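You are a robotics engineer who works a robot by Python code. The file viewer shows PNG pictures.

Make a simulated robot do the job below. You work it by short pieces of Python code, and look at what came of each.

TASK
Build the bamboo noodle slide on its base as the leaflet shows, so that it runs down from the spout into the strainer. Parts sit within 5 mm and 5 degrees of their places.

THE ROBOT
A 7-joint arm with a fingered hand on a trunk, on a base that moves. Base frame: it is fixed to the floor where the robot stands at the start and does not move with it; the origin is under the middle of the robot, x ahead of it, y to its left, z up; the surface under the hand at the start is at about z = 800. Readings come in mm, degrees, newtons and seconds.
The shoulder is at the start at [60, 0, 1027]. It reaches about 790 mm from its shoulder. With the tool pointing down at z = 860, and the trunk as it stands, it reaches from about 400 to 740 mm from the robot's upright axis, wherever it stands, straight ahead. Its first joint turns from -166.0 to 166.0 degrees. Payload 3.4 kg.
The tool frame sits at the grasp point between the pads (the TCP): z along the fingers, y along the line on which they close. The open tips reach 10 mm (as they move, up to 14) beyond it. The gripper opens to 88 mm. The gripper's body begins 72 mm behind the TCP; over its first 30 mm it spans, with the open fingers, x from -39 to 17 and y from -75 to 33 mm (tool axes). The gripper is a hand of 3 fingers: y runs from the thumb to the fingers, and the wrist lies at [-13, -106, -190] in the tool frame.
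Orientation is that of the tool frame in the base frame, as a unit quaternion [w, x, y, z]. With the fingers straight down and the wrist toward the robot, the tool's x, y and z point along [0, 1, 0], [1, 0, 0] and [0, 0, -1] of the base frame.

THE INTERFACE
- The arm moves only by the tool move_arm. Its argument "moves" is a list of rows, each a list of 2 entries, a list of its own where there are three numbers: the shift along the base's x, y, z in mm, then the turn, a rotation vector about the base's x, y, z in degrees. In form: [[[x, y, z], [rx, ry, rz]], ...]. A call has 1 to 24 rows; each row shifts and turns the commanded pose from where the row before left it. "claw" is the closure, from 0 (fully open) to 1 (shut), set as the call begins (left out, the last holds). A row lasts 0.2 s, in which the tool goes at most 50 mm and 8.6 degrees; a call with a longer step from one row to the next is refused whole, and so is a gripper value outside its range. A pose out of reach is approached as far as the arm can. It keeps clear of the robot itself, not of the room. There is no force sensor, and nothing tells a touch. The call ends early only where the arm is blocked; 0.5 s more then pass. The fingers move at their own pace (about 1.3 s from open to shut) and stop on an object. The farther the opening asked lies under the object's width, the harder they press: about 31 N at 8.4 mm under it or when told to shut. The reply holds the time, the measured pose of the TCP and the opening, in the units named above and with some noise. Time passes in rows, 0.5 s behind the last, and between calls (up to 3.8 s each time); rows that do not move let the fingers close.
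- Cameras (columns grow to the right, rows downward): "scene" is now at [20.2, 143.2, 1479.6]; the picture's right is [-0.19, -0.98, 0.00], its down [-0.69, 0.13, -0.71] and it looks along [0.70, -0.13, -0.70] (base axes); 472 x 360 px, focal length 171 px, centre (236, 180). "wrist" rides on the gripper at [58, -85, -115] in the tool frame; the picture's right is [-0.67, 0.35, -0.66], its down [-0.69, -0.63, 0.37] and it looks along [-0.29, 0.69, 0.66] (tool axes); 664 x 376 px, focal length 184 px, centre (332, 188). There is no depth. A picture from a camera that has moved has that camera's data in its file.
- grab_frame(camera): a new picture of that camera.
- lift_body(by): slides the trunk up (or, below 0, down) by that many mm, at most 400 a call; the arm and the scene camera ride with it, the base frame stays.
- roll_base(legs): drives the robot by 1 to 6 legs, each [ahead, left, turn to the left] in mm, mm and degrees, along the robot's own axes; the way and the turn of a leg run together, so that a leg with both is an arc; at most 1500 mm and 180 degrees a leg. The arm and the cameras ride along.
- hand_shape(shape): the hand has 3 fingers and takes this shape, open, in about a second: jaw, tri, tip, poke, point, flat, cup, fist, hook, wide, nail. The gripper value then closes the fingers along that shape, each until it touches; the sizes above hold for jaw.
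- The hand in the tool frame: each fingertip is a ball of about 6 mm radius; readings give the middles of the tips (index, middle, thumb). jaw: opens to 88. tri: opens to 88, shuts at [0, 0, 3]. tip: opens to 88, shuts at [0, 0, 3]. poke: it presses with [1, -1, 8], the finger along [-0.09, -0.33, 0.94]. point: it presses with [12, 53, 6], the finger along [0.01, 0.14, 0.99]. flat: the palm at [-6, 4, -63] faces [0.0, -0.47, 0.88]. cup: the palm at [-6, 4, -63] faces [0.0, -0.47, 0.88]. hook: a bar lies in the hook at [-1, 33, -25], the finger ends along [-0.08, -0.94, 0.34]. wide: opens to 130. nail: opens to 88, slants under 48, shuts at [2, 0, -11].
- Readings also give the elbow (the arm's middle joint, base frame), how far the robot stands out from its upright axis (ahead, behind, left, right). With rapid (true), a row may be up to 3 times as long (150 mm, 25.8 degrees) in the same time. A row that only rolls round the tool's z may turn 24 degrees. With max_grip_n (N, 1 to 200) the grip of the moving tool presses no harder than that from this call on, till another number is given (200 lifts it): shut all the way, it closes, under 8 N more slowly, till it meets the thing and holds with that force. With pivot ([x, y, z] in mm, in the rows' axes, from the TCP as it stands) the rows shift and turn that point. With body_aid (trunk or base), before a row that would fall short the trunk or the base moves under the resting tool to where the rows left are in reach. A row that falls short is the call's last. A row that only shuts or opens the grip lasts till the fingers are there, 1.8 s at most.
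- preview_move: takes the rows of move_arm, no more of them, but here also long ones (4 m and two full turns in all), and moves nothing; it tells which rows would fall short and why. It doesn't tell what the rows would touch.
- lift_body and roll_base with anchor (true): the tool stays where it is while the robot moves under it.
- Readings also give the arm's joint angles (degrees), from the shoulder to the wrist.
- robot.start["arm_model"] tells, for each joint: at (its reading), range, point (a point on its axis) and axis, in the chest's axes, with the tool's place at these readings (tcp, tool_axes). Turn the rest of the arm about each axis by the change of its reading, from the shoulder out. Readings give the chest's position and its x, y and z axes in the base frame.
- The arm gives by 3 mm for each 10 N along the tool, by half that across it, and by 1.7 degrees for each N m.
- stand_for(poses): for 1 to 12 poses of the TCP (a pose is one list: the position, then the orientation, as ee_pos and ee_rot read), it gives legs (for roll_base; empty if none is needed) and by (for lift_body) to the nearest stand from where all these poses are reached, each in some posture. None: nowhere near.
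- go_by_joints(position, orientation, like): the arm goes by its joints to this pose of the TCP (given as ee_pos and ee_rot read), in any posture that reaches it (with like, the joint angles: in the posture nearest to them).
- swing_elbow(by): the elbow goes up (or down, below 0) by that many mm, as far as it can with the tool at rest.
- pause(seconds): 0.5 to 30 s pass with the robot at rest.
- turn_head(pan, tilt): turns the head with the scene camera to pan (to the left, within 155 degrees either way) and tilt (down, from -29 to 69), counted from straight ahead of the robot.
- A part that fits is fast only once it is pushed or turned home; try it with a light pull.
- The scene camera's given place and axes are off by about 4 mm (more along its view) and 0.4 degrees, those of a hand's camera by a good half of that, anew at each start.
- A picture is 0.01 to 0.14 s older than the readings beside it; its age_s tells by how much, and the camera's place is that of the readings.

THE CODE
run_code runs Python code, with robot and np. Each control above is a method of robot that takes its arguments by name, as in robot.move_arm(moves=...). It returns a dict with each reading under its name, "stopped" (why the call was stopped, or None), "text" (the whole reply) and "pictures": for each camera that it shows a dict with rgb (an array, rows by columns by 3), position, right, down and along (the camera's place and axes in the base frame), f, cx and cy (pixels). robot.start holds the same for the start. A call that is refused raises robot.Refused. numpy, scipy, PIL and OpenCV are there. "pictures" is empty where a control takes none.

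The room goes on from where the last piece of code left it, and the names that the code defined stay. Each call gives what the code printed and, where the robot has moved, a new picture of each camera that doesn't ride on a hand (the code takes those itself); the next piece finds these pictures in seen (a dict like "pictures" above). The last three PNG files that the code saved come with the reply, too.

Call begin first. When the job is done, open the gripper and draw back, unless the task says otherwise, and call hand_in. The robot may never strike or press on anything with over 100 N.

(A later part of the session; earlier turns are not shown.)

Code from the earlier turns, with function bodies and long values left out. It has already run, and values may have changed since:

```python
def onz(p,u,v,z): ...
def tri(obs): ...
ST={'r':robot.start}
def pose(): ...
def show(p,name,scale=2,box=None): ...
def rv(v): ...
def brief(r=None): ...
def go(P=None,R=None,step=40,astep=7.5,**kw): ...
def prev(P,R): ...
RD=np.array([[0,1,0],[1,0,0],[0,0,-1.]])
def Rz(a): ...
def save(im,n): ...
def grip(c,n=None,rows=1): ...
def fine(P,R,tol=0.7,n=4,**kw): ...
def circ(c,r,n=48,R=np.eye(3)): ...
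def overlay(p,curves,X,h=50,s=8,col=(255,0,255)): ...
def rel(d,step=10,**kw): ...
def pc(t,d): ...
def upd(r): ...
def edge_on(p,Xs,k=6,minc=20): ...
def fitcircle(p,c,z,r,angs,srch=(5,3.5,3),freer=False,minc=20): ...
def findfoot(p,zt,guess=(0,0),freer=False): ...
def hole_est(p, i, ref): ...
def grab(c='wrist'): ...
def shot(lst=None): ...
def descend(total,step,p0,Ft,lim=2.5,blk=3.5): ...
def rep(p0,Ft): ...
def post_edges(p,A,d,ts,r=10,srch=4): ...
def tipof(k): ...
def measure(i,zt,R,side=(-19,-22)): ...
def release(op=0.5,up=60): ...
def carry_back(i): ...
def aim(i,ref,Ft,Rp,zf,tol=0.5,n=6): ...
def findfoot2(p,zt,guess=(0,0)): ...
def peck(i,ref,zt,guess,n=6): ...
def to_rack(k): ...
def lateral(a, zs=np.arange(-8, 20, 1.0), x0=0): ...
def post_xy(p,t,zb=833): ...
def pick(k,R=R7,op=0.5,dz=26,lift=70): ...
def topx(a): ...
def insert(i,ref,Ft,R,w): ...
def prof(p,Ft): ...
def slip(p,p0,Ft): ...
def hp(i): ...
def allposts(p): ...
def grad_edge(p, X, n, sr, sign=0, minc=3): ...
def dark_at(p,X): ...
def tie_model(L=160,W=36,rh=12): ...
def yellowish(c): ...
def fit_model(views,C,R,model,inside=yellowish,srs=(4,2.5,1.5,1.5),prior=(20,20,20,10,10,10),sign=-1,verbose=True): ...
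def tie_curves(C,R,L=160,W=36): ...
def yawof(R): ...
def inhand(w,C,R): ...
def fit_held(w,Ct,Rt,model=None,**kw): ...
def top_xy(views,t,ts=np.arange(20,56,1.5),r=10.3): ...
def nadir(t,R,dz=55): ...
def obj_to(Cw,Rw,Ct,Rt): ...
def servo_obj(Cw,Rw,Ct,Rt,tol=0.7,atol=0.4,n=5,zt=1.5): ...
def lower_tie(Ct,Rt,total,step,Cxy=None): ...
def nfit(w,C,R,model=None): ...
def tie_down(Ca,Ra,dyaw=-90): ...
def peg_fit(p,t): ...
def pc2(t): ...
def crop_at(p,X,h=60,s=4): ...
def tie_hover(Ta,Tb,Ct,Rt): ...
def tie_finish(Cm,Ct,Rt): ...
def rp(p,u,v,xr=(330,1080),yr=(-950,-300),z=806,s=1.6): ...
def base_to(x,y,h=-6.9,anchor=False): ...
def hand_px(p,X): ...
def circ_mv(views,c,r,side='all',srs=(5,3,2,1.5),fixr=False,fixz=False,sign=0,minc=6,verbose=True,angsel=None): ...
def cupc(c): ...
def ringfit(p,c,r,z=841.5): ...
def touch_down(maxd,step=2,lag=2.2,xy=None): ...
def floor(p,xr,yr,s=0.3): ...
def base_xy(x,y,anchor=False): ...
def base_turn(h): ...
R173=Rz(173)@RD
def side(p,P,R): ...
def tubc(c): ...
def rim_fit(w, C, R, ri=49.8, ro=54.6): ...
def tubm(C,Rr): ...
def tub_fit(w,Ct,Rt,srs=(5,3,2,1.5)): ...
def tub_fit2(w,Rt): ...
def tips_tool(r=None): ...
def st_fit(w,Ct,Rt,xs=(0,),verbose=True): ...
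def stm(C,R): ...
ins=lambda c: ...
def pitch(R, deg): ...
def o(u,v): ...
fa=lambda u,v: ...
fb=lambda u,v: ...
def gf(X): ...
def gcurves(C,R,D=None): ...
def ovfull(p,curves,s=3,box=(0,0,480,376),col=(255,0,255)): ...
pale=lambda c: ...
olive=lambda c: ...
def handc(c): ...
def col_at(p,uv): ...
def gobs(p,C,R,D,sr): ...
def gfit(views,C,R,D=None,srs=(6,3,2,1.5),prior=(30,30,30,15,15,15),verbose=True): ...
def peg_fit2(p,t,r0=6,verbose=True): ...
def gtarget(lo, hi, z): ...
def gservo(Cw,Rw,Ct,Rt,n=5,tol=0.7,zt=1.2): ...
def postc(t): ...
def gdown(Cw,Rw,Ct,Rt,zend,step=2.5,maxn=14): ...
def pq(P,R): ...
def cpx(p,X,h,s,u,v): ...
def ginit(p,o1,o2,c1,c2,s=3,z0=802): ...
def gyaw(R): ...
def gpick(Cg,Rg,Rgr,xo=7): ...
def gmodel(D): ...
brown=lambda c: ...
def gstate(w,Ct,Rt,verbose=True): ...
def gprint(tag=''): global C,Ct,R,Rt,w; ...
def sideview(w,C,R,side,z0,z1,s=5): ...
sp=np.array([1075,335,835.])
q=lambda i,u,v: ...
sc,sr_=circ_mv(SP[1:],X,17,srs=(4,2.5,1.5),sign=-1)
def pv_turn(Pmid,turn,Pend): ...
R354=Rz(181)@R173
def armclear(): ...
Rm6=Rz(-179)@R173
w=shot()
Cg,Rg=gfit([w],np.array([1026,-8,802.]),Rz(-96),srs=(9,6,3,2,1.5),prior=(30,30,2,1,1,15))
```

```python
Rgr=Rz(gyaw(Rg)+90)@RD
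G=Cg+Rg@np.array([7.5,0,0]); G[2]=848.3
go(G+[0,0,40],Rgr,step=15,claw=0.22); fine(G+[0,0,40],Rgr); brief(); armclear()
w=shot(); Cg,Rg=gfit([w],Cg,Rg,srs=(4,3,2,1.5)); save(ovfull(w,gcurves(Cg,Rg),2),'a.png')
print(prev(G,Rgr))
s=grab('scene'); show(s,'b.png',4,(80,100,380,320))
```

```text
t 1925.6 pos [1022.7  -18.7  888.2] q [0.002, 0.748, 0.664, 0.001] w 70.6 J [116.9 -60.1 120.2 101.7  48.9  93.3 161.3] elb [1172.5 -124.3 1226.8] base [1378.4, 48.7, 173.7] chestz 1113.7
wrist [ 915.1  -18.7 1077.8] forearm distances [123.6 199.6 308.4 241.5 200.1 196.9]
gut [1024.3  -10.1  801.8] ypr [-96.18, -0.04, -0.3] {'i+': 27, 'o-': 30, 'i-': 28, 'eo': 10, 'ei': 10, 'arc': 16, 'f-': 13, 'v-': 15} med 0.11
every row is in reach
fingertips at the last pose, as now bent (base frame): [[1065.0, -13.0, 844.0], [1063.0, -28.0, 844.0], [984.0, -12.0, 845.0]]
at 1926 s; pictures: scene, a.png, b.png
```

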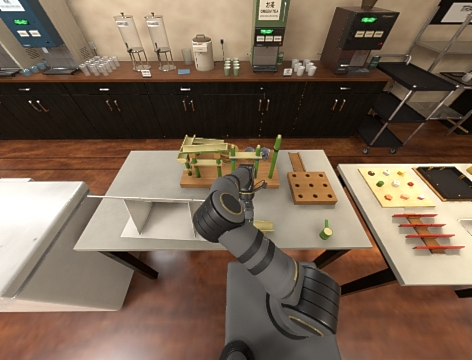

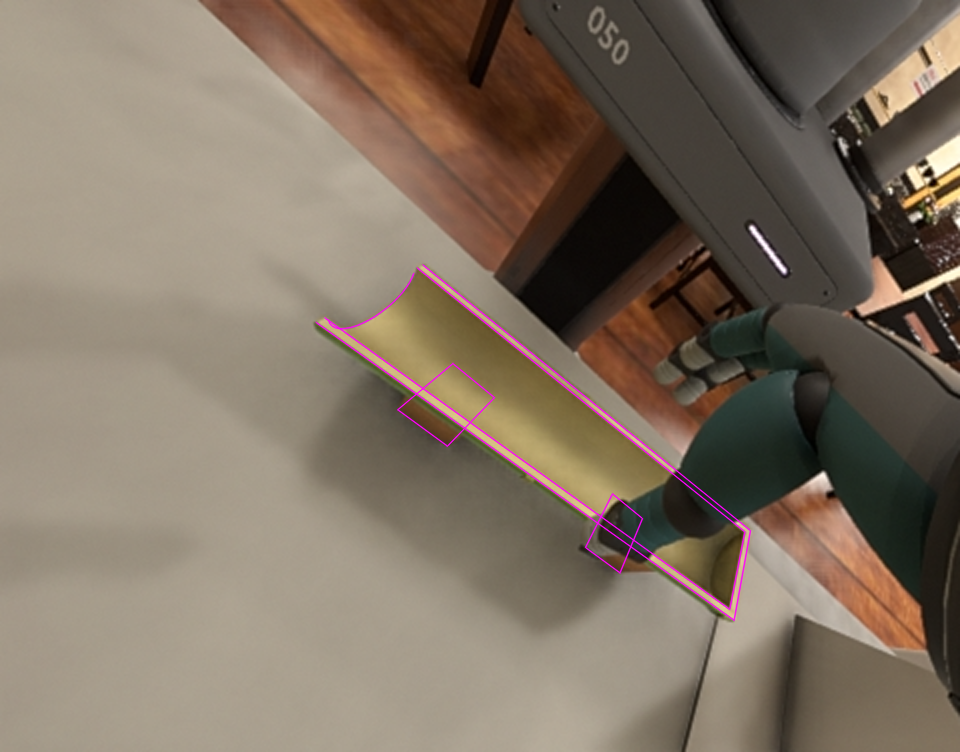

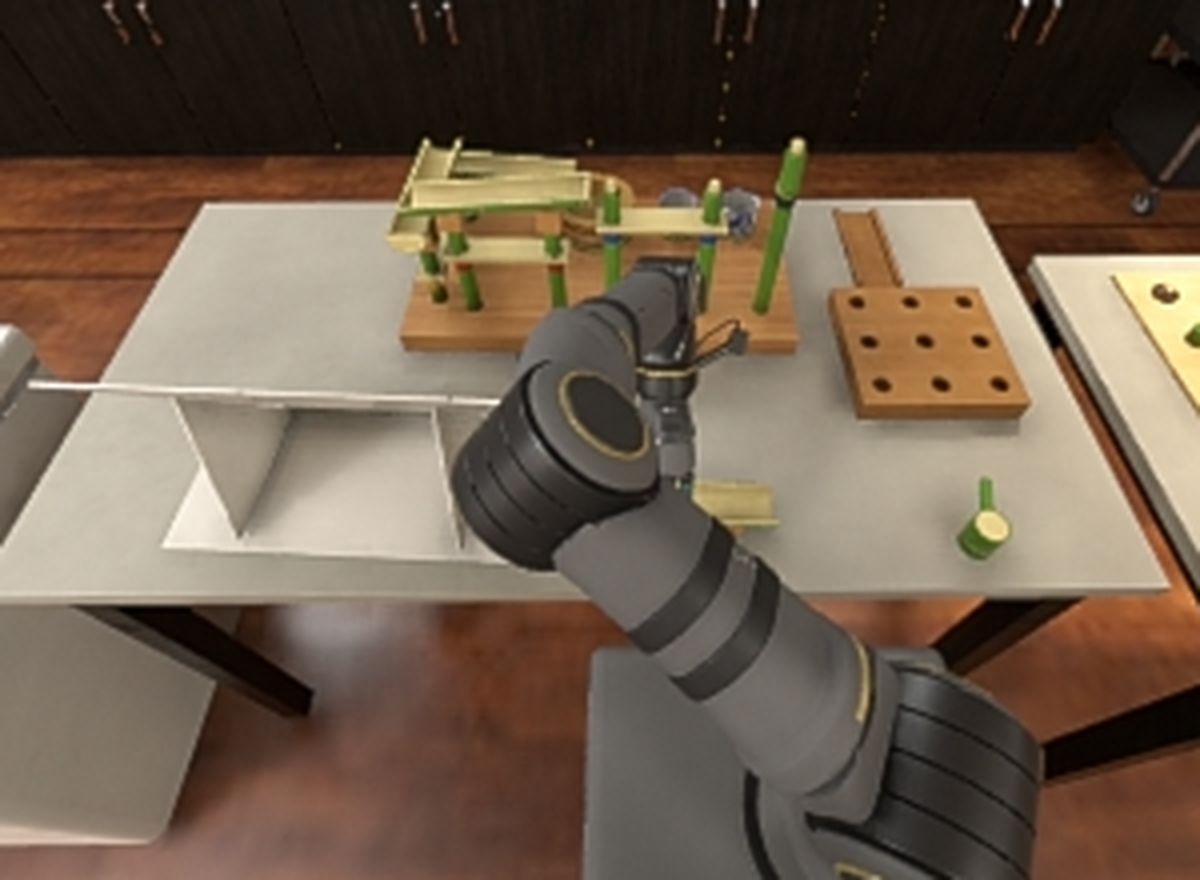

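```python
AM=robot.start['arm_model']
def fk_pts(J=None):
    r=ST['r']; J=J if J is not None else r['joint angles']; pts=[np.array(p,float) for p in AM['point']]+[np.array(AM['tcp'],float)]; ax=[np.array(a,float) for a in AM['axis']]
    for i in range(7):
        Q=rv(ax[i]/np.linalg.norm(ax[i])*(J[i]-AM['at'][i]))
        for j in range(i+1,8): pts[j]=pts[i]+Q@(pts[j]-pts[i])
        for j in range(i+1,7): ax[j]=Q@ax[j]
    A=np.array(r['chest axes'],float); return np.array(r['chest position'])+np.array(pts)@A
pp=fk_pts(); print(pp, pose()[0])
cor=onz(s,80+500/4,100+402/4,1071); print('top edge pt',cor)
def seg(a,b,p): u=b-a; t=np.clip((p-a)@u/(u@u),0,1); return np.linalg.norm(p-a-t*u)
for c in ([1012,-160,1071],[1012,-150,1075]): print([round(seg(pp[i],pp[i+1],np.array(c,float))) for i in (3,4,5,6)])
```

```text
[[1323.9   56.3  960.5]
 [1323.8   56.2 1114. ]
 [1286.4   -0.4 1152.8]
 [1169.7 -123.2 1228.2]
 [1073.7 -105.1 1189.5]
 [ 916.4  -18.7 1078. ]
 [ 958.6  -23.8 1022.4]
 [1024.3  -18.9  888.9]] [1022.9  -18.7  888.2]
top edge pt [1018.4 -173.5 1071. ]
[144, 116, 154, 154]
[138, 106, 147, 147]
at 1926 s; pictures: none, as the robot has not moved
```

```python
Cg[2]=802
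go(G+[0,0,15],Rgr,step=10); pp=fk_pts(); print([round(seg(pp[i],pp[i+1],np.array([1012,-150,1075.]))) for i in (3,4,5,6)])
w,C,R,Ct,Rt=gpick(Cg,Rg,Rgr,7.5)
save(ovfull(w,gcurves(C,R),2),'a.png'); brief()
```

```text
[120, 92, 156, 157]
[ 0.3 -0.1 -2.1]
42.3
gut [1025.1  -10.5  802.4] ypr [-96.47, -0.06, -0.84] in tool [ 7.3 -1.6 44.9] n 118 144 med 0.11 w 42.8
gut [1024.8   -9.5  808.2] ypr [-96.23, 0.07, -0.49] in tool [ 7.1 -1.2 44.8] n 125 147 med 0.11 w 43.9
gut [1023.3  -10.7  821.7] ypr [-96.2, 0.11, -0.43] in tool [ 7.1 -1.2 44.7] n 129 143 med 0.10 w 43.7
t 1941.4 pos [1022.6  -19.5  866.2] q [0.0, 0.745, 0.667, 0.004] w 43.7 J [117.4 -63.6 121.5 100.8  51.2  91.9 160.5] elb [1164.7 -127.3 1215.1] base [1378.4, 48.7, 173.7] chestz 1113.7
at 1941 s; pictures: scene, a.png
```

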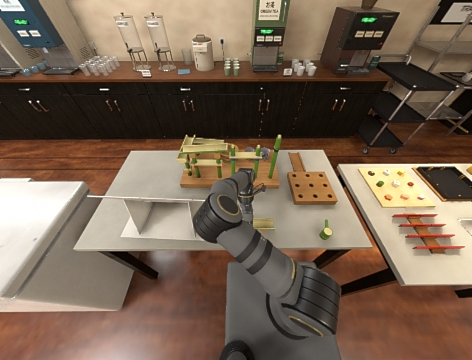

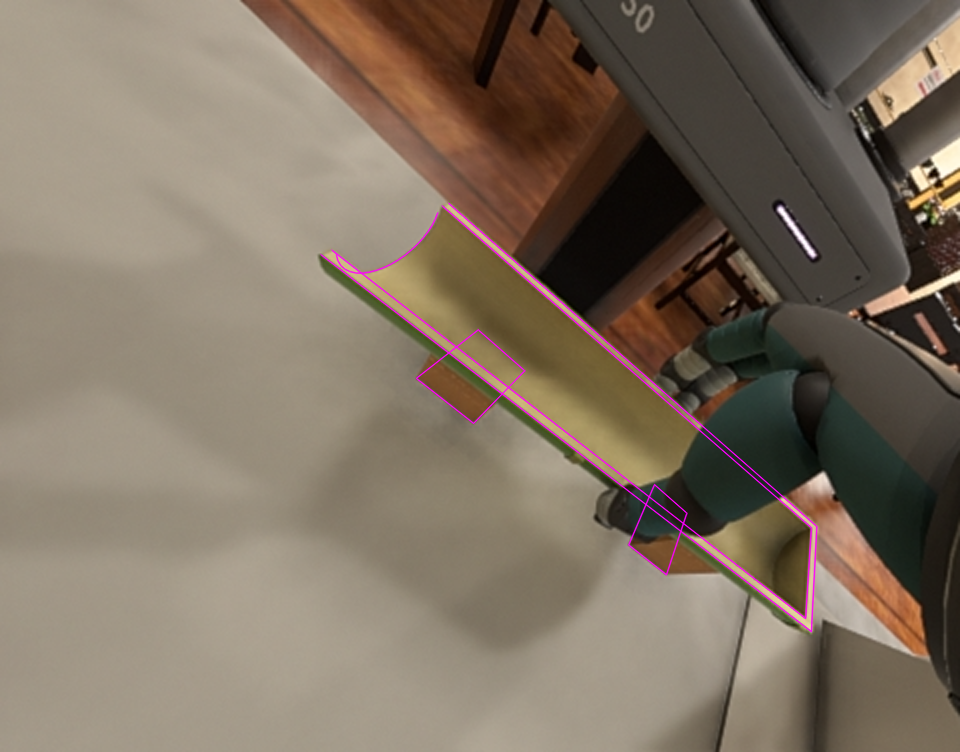

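```python
go([1015,0,930],Rgr,step=15); go([990,20,990],Rgr,step=15); brief()
for k,z in ((-150,1020),(-120,1060),(-90,1100),(-45,1130),(0,1150)):
    go([985,25,z],Rz(k)@R173,step=20,astep=5); brief()
w=shot(); C,R,Ct,Rt=gstate(w,Ct,Rt)
save(ovfull(w,gcurves(C,R),2),'a.png')
t2=np.r_[hp(2),1057.]; t3=np.r_[hp(3),1057.]
for P in ([680,135,1165],[670,15,1150],[730,15,1165],[730,15,1085]): print(P,prev(P,R173).split('\n')[0])
```

```text
t 1944.4 pos [991.   20.  990.5] q [0.0, 0.745, 0.667, -0.002] w 43.7 J [121.2 -53.9 110.5  92.7  39.8 106.4 158.8] elb [1164.1  -99.5 1255.9] base [1378.4, 48.7, 173.7] chestz 1114.0
t 1946.3 pos [ 983.5   25.1 1019.7] q [0.001, 0.553, 0.833, -0.001] w 43.7 J [115.  -49.5 110.4  91.   23.8 102.4 139.1] elb [1185.9 -101.6 1271.9] base [1378.4, 48.7, 173.7] chestz 1112.2
t 1948.2 pos [ 984.1   25.  1058.9] q [-0.001, 0.316, 0.949, 0.001] w 43.7 J [102.6 -38.9 107.9  96.3   6.1  92.8 121.7] elb [1236.3  -91.3 1306.1] base [1378.4, 48.7, 173.7] chestz 1113.0
t 1949.9 pos [ 985.4   25.  1099.9] q [0.0, 0.062, 0.998, 0.004] w 43.2 J [ 83.1 -24.1  98.8 104.5 -12.2  82.4 107.7] elb [1288.7  -57.2 1347.3] base [1378.4, 48.7, 173.7] chestz 1112.7
t 1952.4 pos [ 985.    25.2 1130.3] q [0.002, -0.324, 0.946, 0.0] w 43.2 J [ 34.7 -23.2  52.1 119.  -16.9  59.3  69.9] elb [1366.2  -16.3 1361.6] base [1378.4, 48.7, 173.7] chestz 1112.7
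t 1954.9 pos [ 985.3   24.8 1151.9] q [0.0, -0.664, 0.748, -0.003] w 43.2 J [  6.5 -25.9  15.5 125.2   1.4  43.5   9.3] elb [1405.9   27.7 1361.3] base [1378.4, 48.7, 173.7] chestz 1112.7
gut [ 987.3   18.3 1105.8] ypr [83.2, 0.11, -1.26] in tool [ 7.1 -1.7 44.4] n 128 146 med 0.12 w 43.2
[680, 135, 1165] would fall short: row 2 (row 2: the arm is stretched; short by 19.0 mm and 0.0 degrees; no clear posture reaches the last pose from here; it does with the base 100.0 mm ahead and 0.0 to the left; it does with the tool turned by [-18.0, 24.0, 0.0] degrees about the base axes; with body_aid the robot looks for a place from which the rows are in reach)
[670, 15, 1150] would fall short: row 2 (row 2: the arm is stretched; short by 19.0 mm and 0.0 degrees; no clear posture reaches the last pose from here; it does with the base 100.0 mm ahead and 0.0 to the left; it does with the tool turned by [-18.0, 24.0, 0.0] degrees about the base axes; with body_aid the robot looks for a place from which the rows are in reach)
[730, 15, 1165] every row is in reach
[730, 15, 1085] every row is in reach
at 1955 s; pictures: scene, a.png
```

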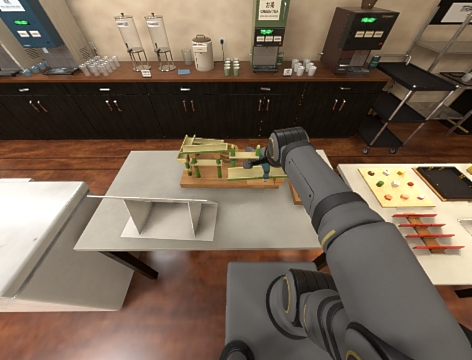

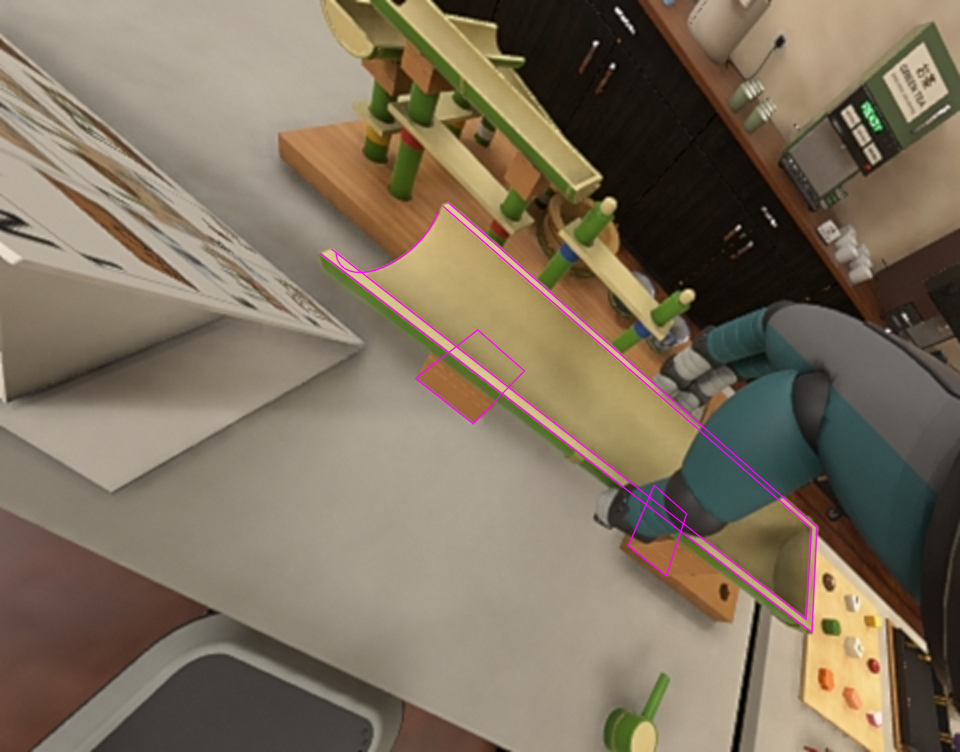

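```python
base_xy(1360,50)
go([900,15,1168],R173,step=20); go([730,15,1168],R173,step=22); brief()
PV=[]
for P in ([700,132,1168],[700,15,1168],[685,12,1130]):
    t=prev(P,R173)
    if 'short' in t: print('skip',P,t); continue
    go(P,R173,step=20); shot(PV); brief()
ims=[]
for p in PV:
    ims.append(np.vstack([overlay(p,postc(t),t,45,4) for t in (t2,t3)]))
save(np.hstack(ims),'b.png')
```

```text
base [1362.6, 52.8, 173.5] tcp [967.8, 26.8, 1152.6] [6.5, -25.9, 15.5, 125.2, 1.4, 43.5, 9.3]
t 1960.6 pos [ 731.8   17.1 1169.1] q [-0.002, -0.66, 0.751, 0.002] w 43.2 J [  1.5  30.3  21.6  61.1 -23.8  55.2  22.1] elb [1147.3   67.9 1322.6] base [1362.6, 52.7, 173.5] chestz 1112.9
t 1962.8 pos [ 698.   130.2 1167.6] q [0.002, -0.665, 0.747, -0.002] w 43.2 J [ 10.6  44.3  22.5  39.  -18.1  62.    4.1] elb [1104.7  108.1 1278.9] base [1362.6, 52.7, 173.5] chestz 1112.9
go err [0.3 3.2 2.2] 0.4
t 1965.1 pos [ 700.3   17.7 1170.2] q [-0.001, -0.661, 0.751, 0.001] w 43.2 J [ -3.1  40.8  18.6  43.8 -23.5  61.2  18.9] elb [1107.3   59.1 1289.5] base [1362.6, 52.7, 173.5] chestz 1112.9
t 1966.8 pos [ 685.3   12.2 1127.5] q [0.0, -0.664, 0.748, 0.001] w 43.2 J [ -3.8  44.1  17.6  46.2 -24.2  55.8  20.2] elb [1100.7   56.2 1277.8] base [1362.6, 52.7, 173.5] chestz 1112.9
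at 1967 s; pictures: scene, b.png
```

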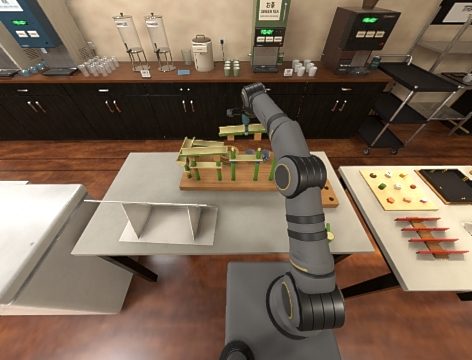

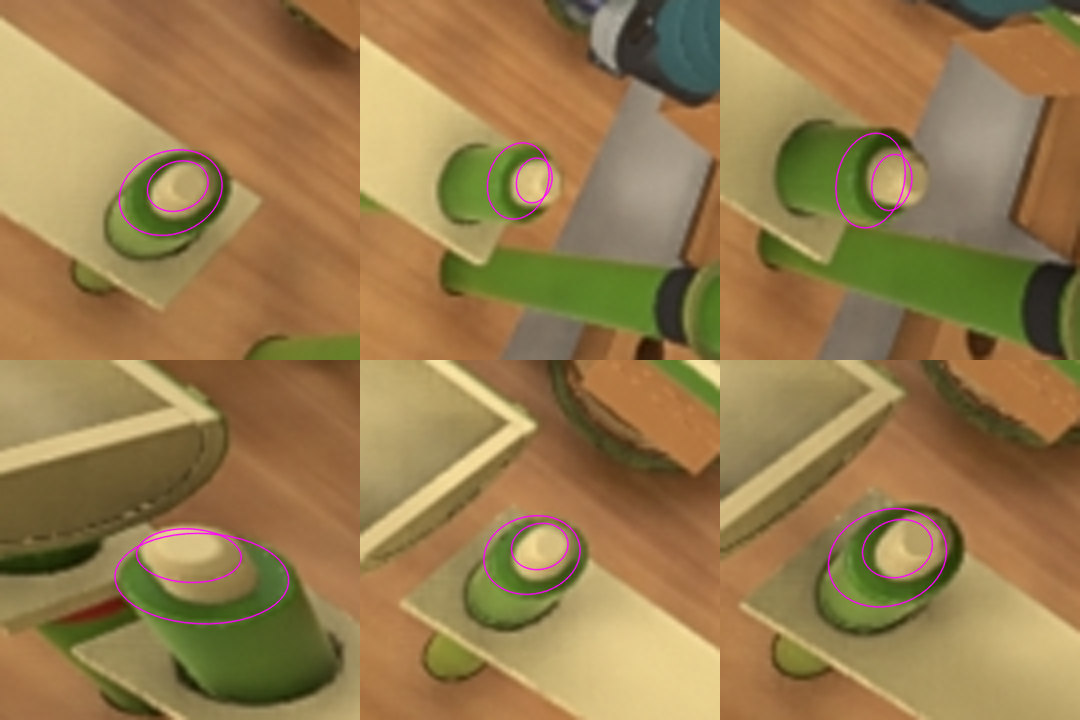

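```python
a2=peg_fit2(PV[0],np.r_[hp(2)+[-1,1],1054.5]); a3=peg_fit2(PV[2],np.r_[hp(3)+[-1,1],1054.5]); a3b=peg_fit2(PV[1],a3)
a3=(a3+a3b)/2
print(np.linalg.norm(a2-a3),np.degrees(np.arctan2(*(a2-a3)[1::-1])))
a2[2]=a3[2]=1058.5
save(np.hstack([overlay(PV[0],postc(a2),a2,30,7),overlay(PV[1],postc(a3),a3,30,7),overlay(PV[2],postc(a3),a3,30,7)]),'b.png')
Cw,Rw=gtarget(a3,a2,1064)
print('closed end',Cw+Rw@np.array([110,0,60]),'H1',hp(1))
go([700,12,1160],R173,step=20)
w=shot(); C,R,Ct,Rt=gstate(w,Ct,Rt)
P,Rr=obj_to(np.r_[Cw[:2],1105],Rw,Ct,Rt); go(P,Rr,step=12)
w,C,R,Ct,Rt=gservo(np.r_[Cw[:2],1100],Rw,Ct,Rt,n=3,tol=1.2,zt=3)
save(ovfull(w,gcurves(C,R)+postc(a2)+postc(a3)+postc(np.r_[hp(1),1113]),3),'a.png'); brief()
```

```text
peg [736.3  68.3] r 7.35 28 sd 0.24 cam off [40.  -5.7]
peg [719.5 -49.5] r 7.21 24 sd 0.20 cam off [43.2 -6.2]
peg [721.9 -49.9] r 7.29 24 sd 0.28 cam off [57.3 -1.1]
119.04461257606133 82.46610223934837
closed end [ 742.9  118.3 1124. ] H1 [747.  150.6]
gut [ 703.1    4.8 1116.4] ypr [82.62, -0.61, -1.71] in tool [ 7.  -1.9 44.3] n 128 144 med 0.11 w 43.2
 gservo [ 0.8  0.1 -4.9] [-0.18, -0.03, -0.52] tool [ 7.1 -1.7 44.4] 130
 gservo [-2.7 -0.8 -0.8] [-0.19, -0.09, 0.06] tool [ 7.  -1.7 44.4] 130
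 gservo [ 0.7  0.5 -0.1] [0.12, -0.02, 0.03] tool [ 7.1 -1.7 44.4] 129
t 1972.2 pos [ 727.2   15.7 1143.9] q [-0.013, -0.66, 0.751, 0.003] w 43.2 J [  3.   30.2  22.6  66.6 -25.3  49.2  24.5] elb [1142.9   70.3 1324.3] base [1362.6, 52.7, 173.5] chestz 1114.1
at 1972 s; pictures: scene, b.png, a.png
```

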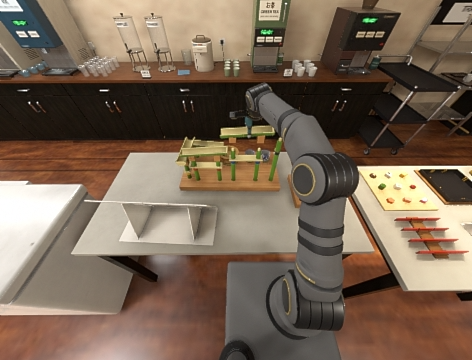

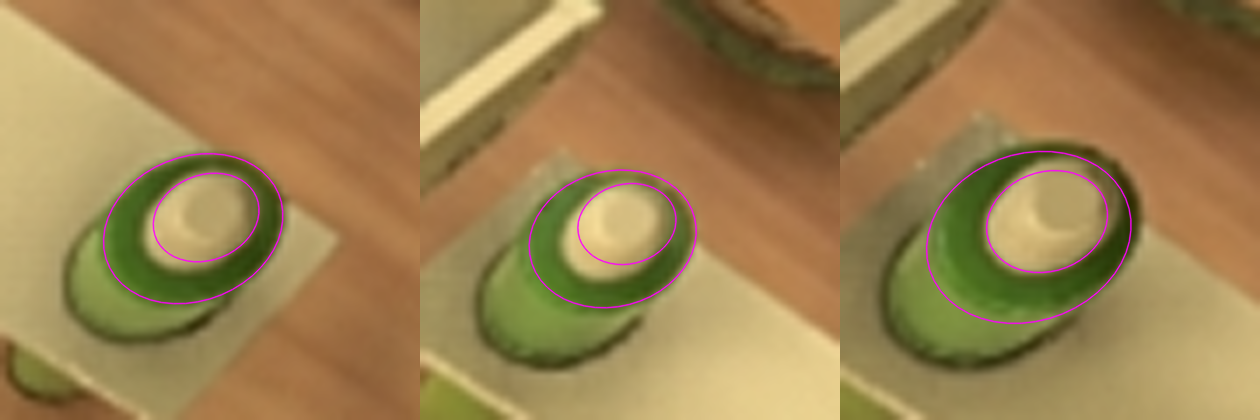

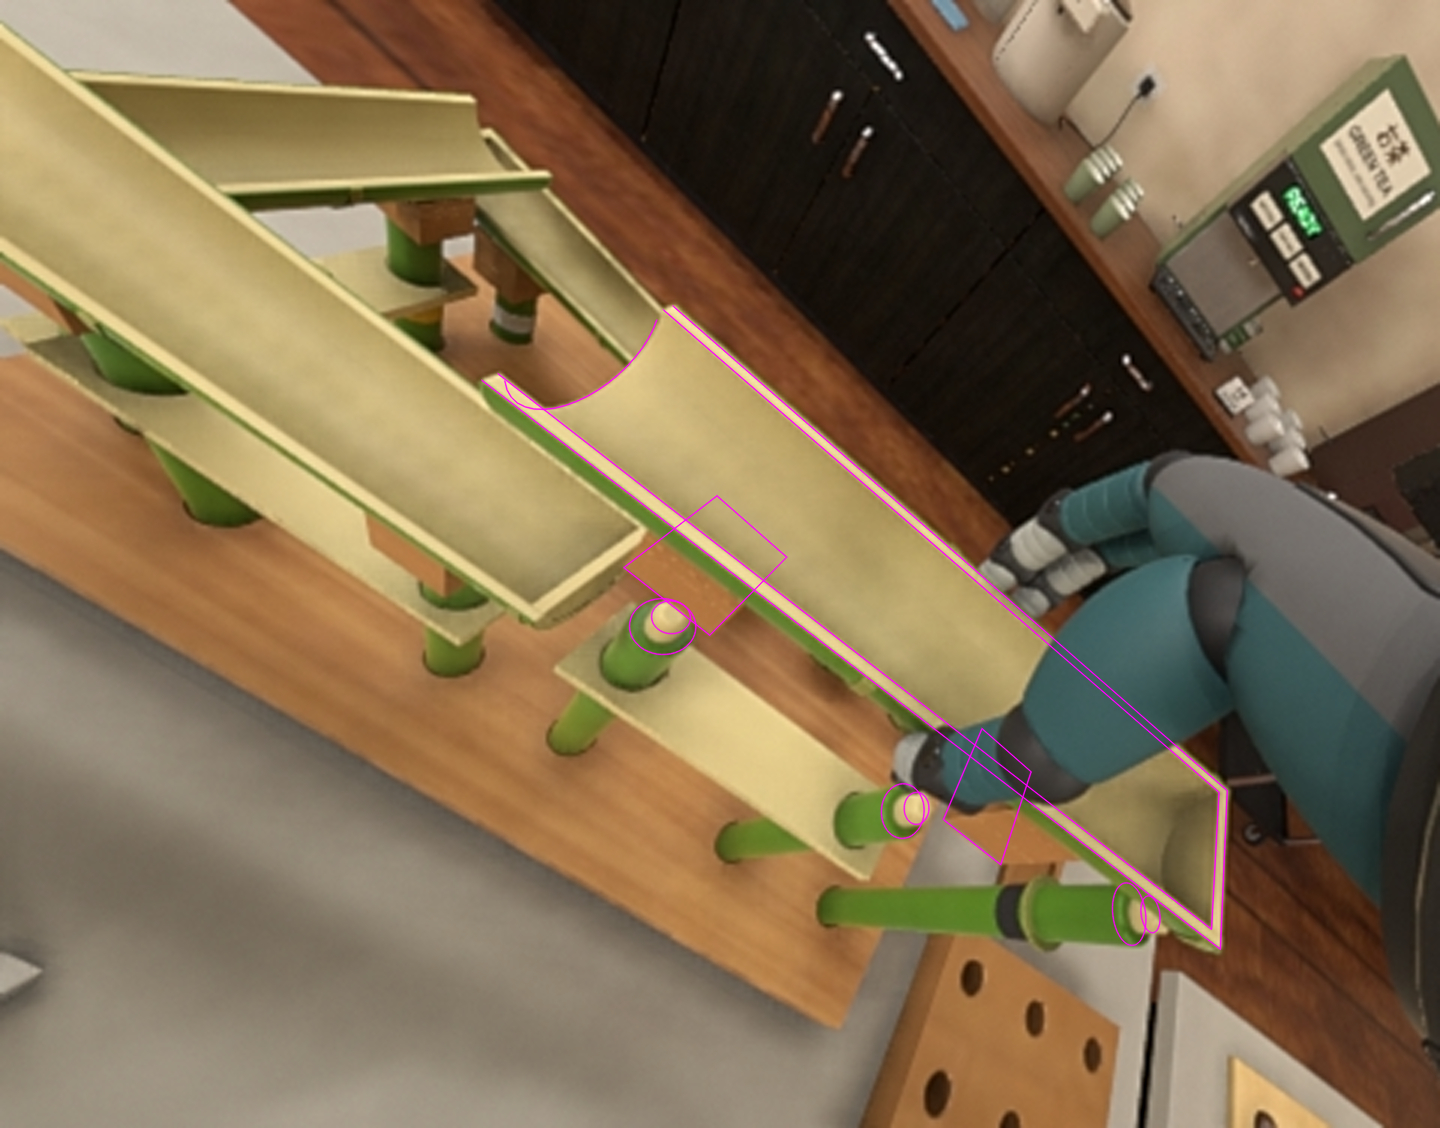

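```python
rel([0,0,-32],8)
w,C,R,Ct,Rt=gservo(Cw,Rw,Ct,Rt,n=7)
e=Cw-C
if np.linalg.norm(e[:2])<1.2 and gfit.good>100:
    w,C,R,Ct,Rt=gdown(Cw,Rw,Ct,Rt,1043)
gprint()
save(ovfull(w,gcurves(C,R)+postc(a2)+postc(a3),3,(120,80,440,330)),'a.png'); brief()
```

```text
gservo [ 1.1  1.4 -4.9] [0.28, -0.12, -0.05] tool [ 6.9 -1.7 44.3] 130
 gservo [ 0.5 -0.7 -0.3] [0.39, -0.01, -0.05] tool [ 6.9 -1.8 44.3] 130
 gservo [-0.6  0.4 -1.3] [-0.15, 0.04, -0.09] tool [ 6.9 -1.8 44.3] 133
 gservo [ 0.2 -1.1  1. ] [-0.15, -0.01, -0.06] tool [ 6.9 -1.8 44.3] 129
 gservo [-0.9  0.7  1.3] [-0.03, 0.11, -0.02] tool [ 6.9 -1.8 44.3] 122
 gservo [ 0.7 -0.2 -0.9] [-0.16, 0.13, -0.13] tool [ 6.9 -1.8 44.4] 128
 gservo [-0.2 -0.4 -0.6] [0.26, -0.01, 0.44] tool [ 6.9 -1.7 44.3] 131
z 1062.6 dxy [-0.6 -0.6] ypr [-0.5, 0.3, -0.0] slip [ 0. -0. -0.] rot 0.0 lag 0.6 127
z 1060.3 dxy [-0.4  0.7] ypr [-0.5, 0.2, 0.0] slip [ 0.  -0.  -0.1] rot 0.0 lag 0.7 130
z 1056.9 dxy [-0.4 -0.6] ypr [-0.5, 0.2, 0.1] slip [-0.  -0.1 -0.1] rot 0.0 lag -0.2 129
z 1053.3 dxy [-0.2 -1.5] ypr [-0.5, 0.3, -0.1] slip [ 0. -0.  0.] rot 0.0 lag -1.2 131
z 1051.2 dxy [0.7 2. ] ypr [-0.4, 0.0, -0.0] slip [-0.1 -0.  -0. ] rot 0.1 lag -0.9 127
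z 1048.9 dxy [-0.3 -0.6] ypr [-0.3, -0.3, 0.0] slip [-0.6 -0.   0. ] rot 0.7 lag -0.6 124
z 1046.3 dxy [ 1.  -0.1] ypr [-0.3, -0.2, -0.0] slip [-0.4 -0.   0. ] rot 0.5 lag -0.8 127
z 1044.1 dxy [-0.9  0.3] ypr [-0.4, 0.2, 0.1] slip [-0.2 -0.2 -0.1] rot 0.2 lag -0.4 129
z 1044.7 dxy [-0.3 -0.6] ypr [-0.4, 0.0, -0.2] slip [-0.2 -0.3 -1.8] rot 0.3 lag 2.7 122
z 1043.5 dxy [ 1.6 -1. ] ypr [-0.4, 0.1, 0.1] slip [-0.2  0.2 -4.4] rot 0.1 lag 4.0 120
 lo [  -0.9   -1.1 1043.6] hi [  -0.9   -2.1 1043.5] ypr [-0.5, 0.0, 0.1] tool [ 6.8 -1.5 40. ] 121
t 1994.5 pos [ 729.4   15.5 1083.1] q [-0.013, -0.656, 0.754, 0.003] w 42.4 J [  1.9  30.6  19.5  76.7 -27.9  38.9  29.6] elb [1140.6   70.1 1323.8] base [1362.6, 52.7, 173.5] chestz 1114.1
at 1994 s; pictures: scene, a.png
```

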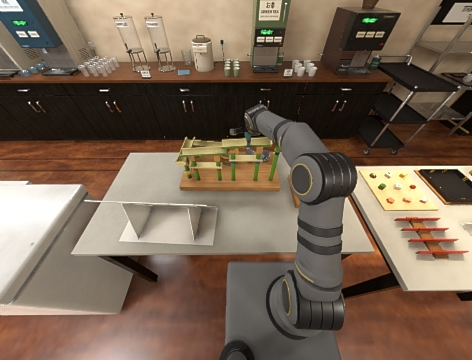

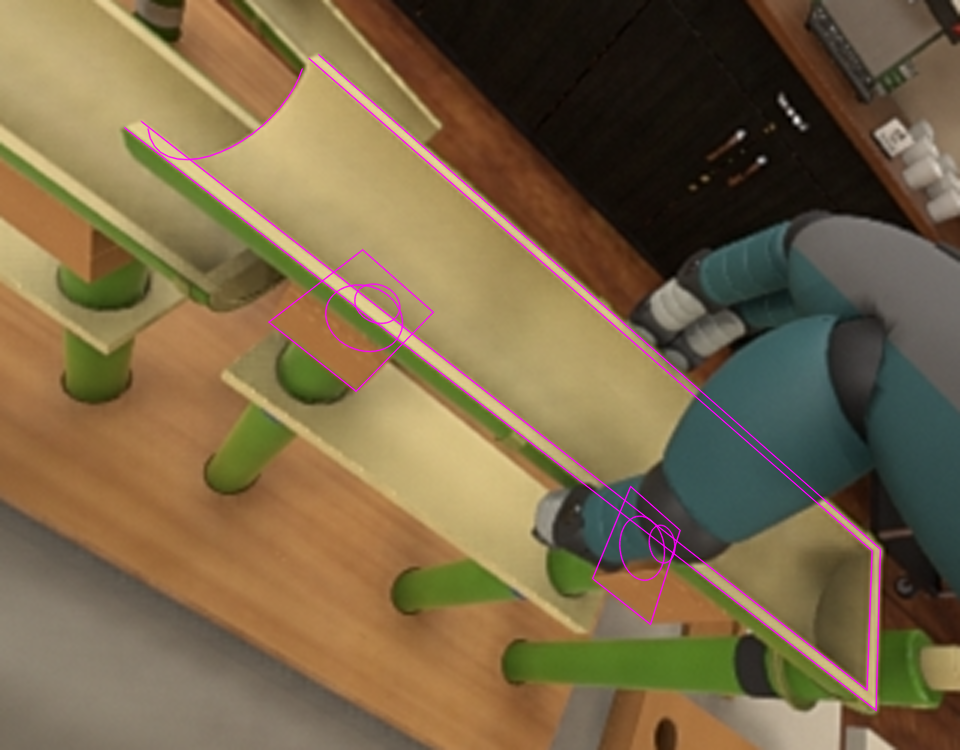

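```python
rel([-1.2,0.6,1],2)
grip(0.4); grip(0.25)
rel([0,0,15],4); rel([0,0,35],12)
w=shot(); CB,RB=gfit([w],C,R,srs=(4,3,2,1.5)); print(CB-Cw)
save(ovfull(w,gcurves(CB,RB),2),'a.png')
go([730,20,1165],R173,step=20); go([850,150,1170],R173,step=25)
base_xy(1378,215)
t1=np.r_[hp(1),1113.]
KV=[]
for P in ([800,260,1165],[720,260,1160],[690,222,1150],[760,300,1120],[830,230,1110]):
    t=prev(P,R173)
    if 'short' in t: print('skip',P); continue
    go(P,R173,step=20,claw=0.6); shot(KV)
brief()
save(np.hstack([overlay(p,postc(t1),t1-[0,0,15],50,3) for p in KV]),'b.png')
```

```text
gut [ 728.8    9.8 1043.5] ypr [82.29, 0.35, -0.48] {'i+': 28, 'o-': 30, 'i-': 30, 'eo': 11, 'ei': 11, 'arc': 15, 'f-': 14, 'v-': 10} med 0.11
[  0.3   0.5 -20.5]
base [1385.7, 214.4, 173.5] tcp [866.0, 313.0, 1170.0] [28.5, 3.0, 21.3, 95.8, 4.5, 44.8, -9.4]
t 2015.3 pos [ 828.9  228.8 1110.5] q [0.002, -0.665, 0.747, 0.002] w 34.2 J [ 14.1  10.7  21.8  98.3 -13.3  35.6  14.1] elb [1240.4  236.7 1364. ] base [1385.7, 214.3, 173.5] chestz 1113.8
at 2015 s; pictures: scene, a.png, b.png
```

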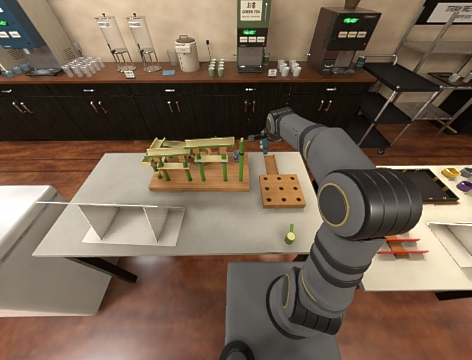

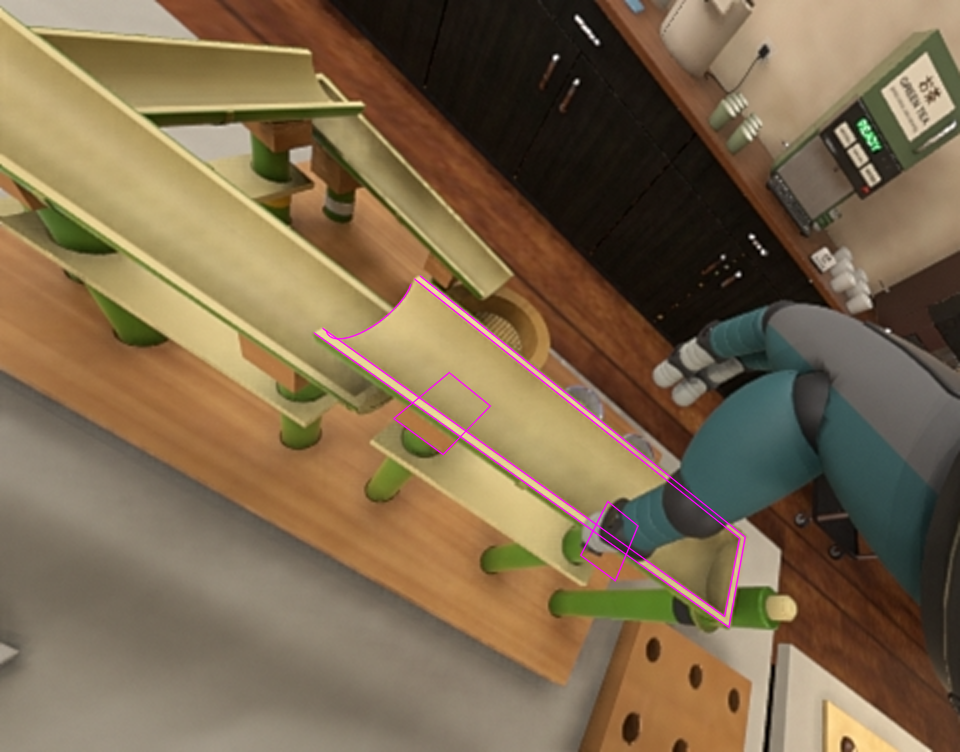

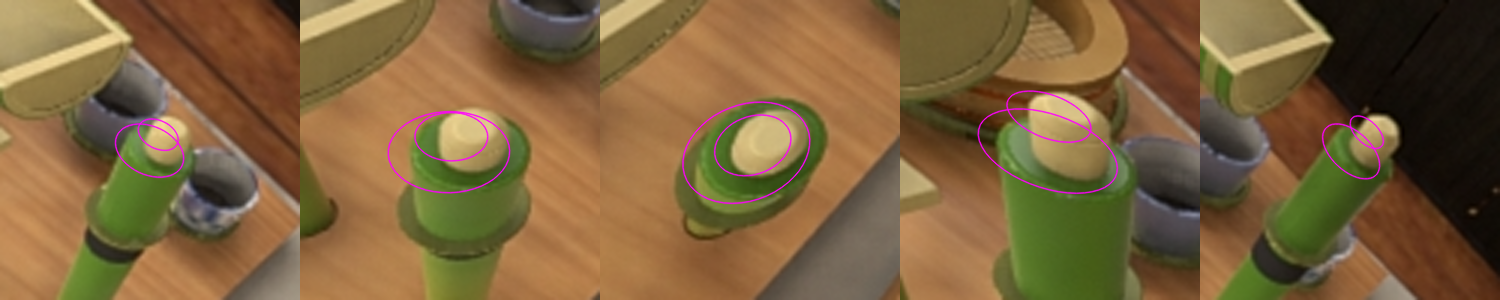

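```python
q=lambda i,u,v: cpx(KV[i],t1-[0,0,15],50,3,u-300*i,v)
X,e=tri([q(0,171,128),q(1,465,131),q(2,768,144),q(3,1055,103),q(4,1385,127)]); print(X,np.abs(e).max())
a1=peg_fit2(KV[2],np.r_[X[:2],X[2]-3.5])
save(np.hstack([overlay(p,[circ(np.r_[a1[:2],X[2]],4),circ(np.r_[a1[:2],X[2]-14.5],10.5)],t1-[0,0,15],50,3) for p in KV]),'b.png')
go([900,280,1100],R173,step=25,claw=0.3)
base_xy(1520,300)
go([1060,340,960],R173,step=25)
SP=[]
for P,R_ in (([1030,390,925],R173),([1085,325,915],R173),([1140,360,880],R173)):
    if 'short' in prev(P,R_): print('skip',P); continue
    go(P,R_,step=25); shot(SP)
brief()
save(np.hstack([crop_at(p,sp,70,3) for p in SP]),'a.png')
```

```text
[ 747.   152.9 1114.4] 2.3
peg [745.  152.7] r 7.01 36 sd 0.25 cam off [22.6  1. ]
base [1518.0, 296.6, 173.0] tcp [1040.2, 364.5, 1100.3] [22.7, -3.8, 17.7, 116.0, 7.8, 30.8, -9.7]
go err [4.5 2.6 2.2] 0.5
skip [1140, 360, 880]
t 2023.8 pos [1089.6  327.6  917.2] q [-0.002, -0.66, 0.751, -0.001] w 63.8 J [ -9.2  11.6  -7.4 139.8   0.7  -8.3   2.4] elb [1374.3  305.3 1363.3] base [1517.9, 296.5, 173.0] chestz 1115.8
at 2024 s; pictures: scene, b.png, a.png
```

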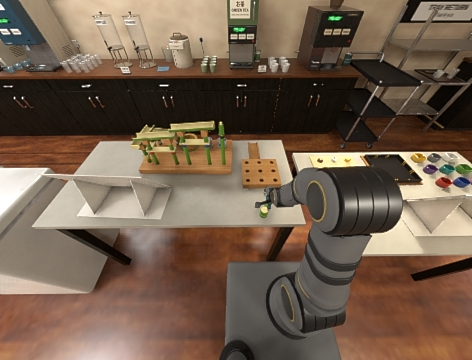

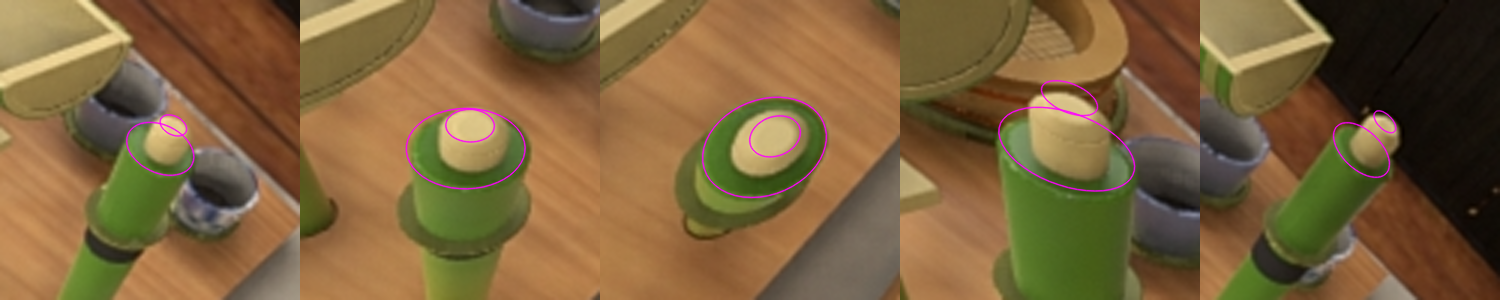

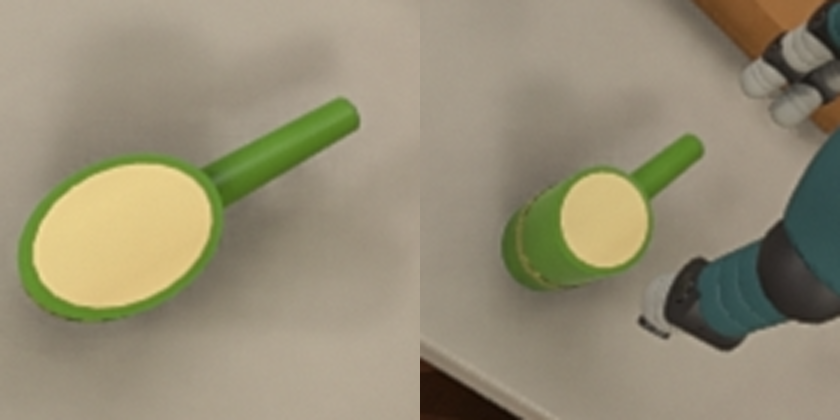

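```python
R64=Rz(64.5)@RD
go([1080,325,960],R173,step=20)
print(prev([1089,322,840],R64))
go([1080,325,960],Rz(120)@RD,step=20); go([1080,325,950],R64,step=20); brief()
for d in ([0,0,900],[-35,35,905],[0,-55,870],[40,-55,862]):
    P=np.r_[sc[:2],0]+R64@np.array([d[0],d[1],0])+[0,0,d[2]]
    Pn=pose()[0]
    if 'short' in prev(P,R64): print('skip',P); continue
    if d[1]==-55 and Pn[2]>880:
        go(np.r_[P[:2],905],R64,step=20,claw=0.9)
    go(P,R64,step=15); shot(SP)
brief()
ims=[crop_at(p,np.array([1072,330,830.]),60,5) for p in SP[2:]]
while len(ims)<4: ims.append(ims[-1]*0)
save(np.vstack([np.hstack(ims[:2]),np.hstack(ims[2:])]),'b.png')
```

```text
go err [-1.7 -3.1  0.1] 0.4
every row is in reach
fingertips at the last pose, as now bent (base frame): [[1098.0, 359.0, 836.0], [1111.0, 354.0, 837.0], [1073.0, 290.0, 837.0]]
t 2030.1 pos [1079.3  326.4  949.4] q [0.002, 0.219, 0.976, 0.001] w 63.8 J [-69.5  62.8 -73.8  99.7  25.5  73.4  98.9] elb [1318.3  108.7 1224.6] base [1517.9, 296.5, 173.0] chestz 1115.4
t 2038.5 pos [1030.4  288.6  862.3] q [-0.001, 0.219, 0.976, 0.002] w 7.7 J [-59.7  75.9 -63.2  80.4  31.6  74.9 108.4] elb [1279.8  117.8 1165.8] base [1517.9, 296.5, 173.0] chestz 1113.8
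at 2039 s; pictures: scene, b.png
```

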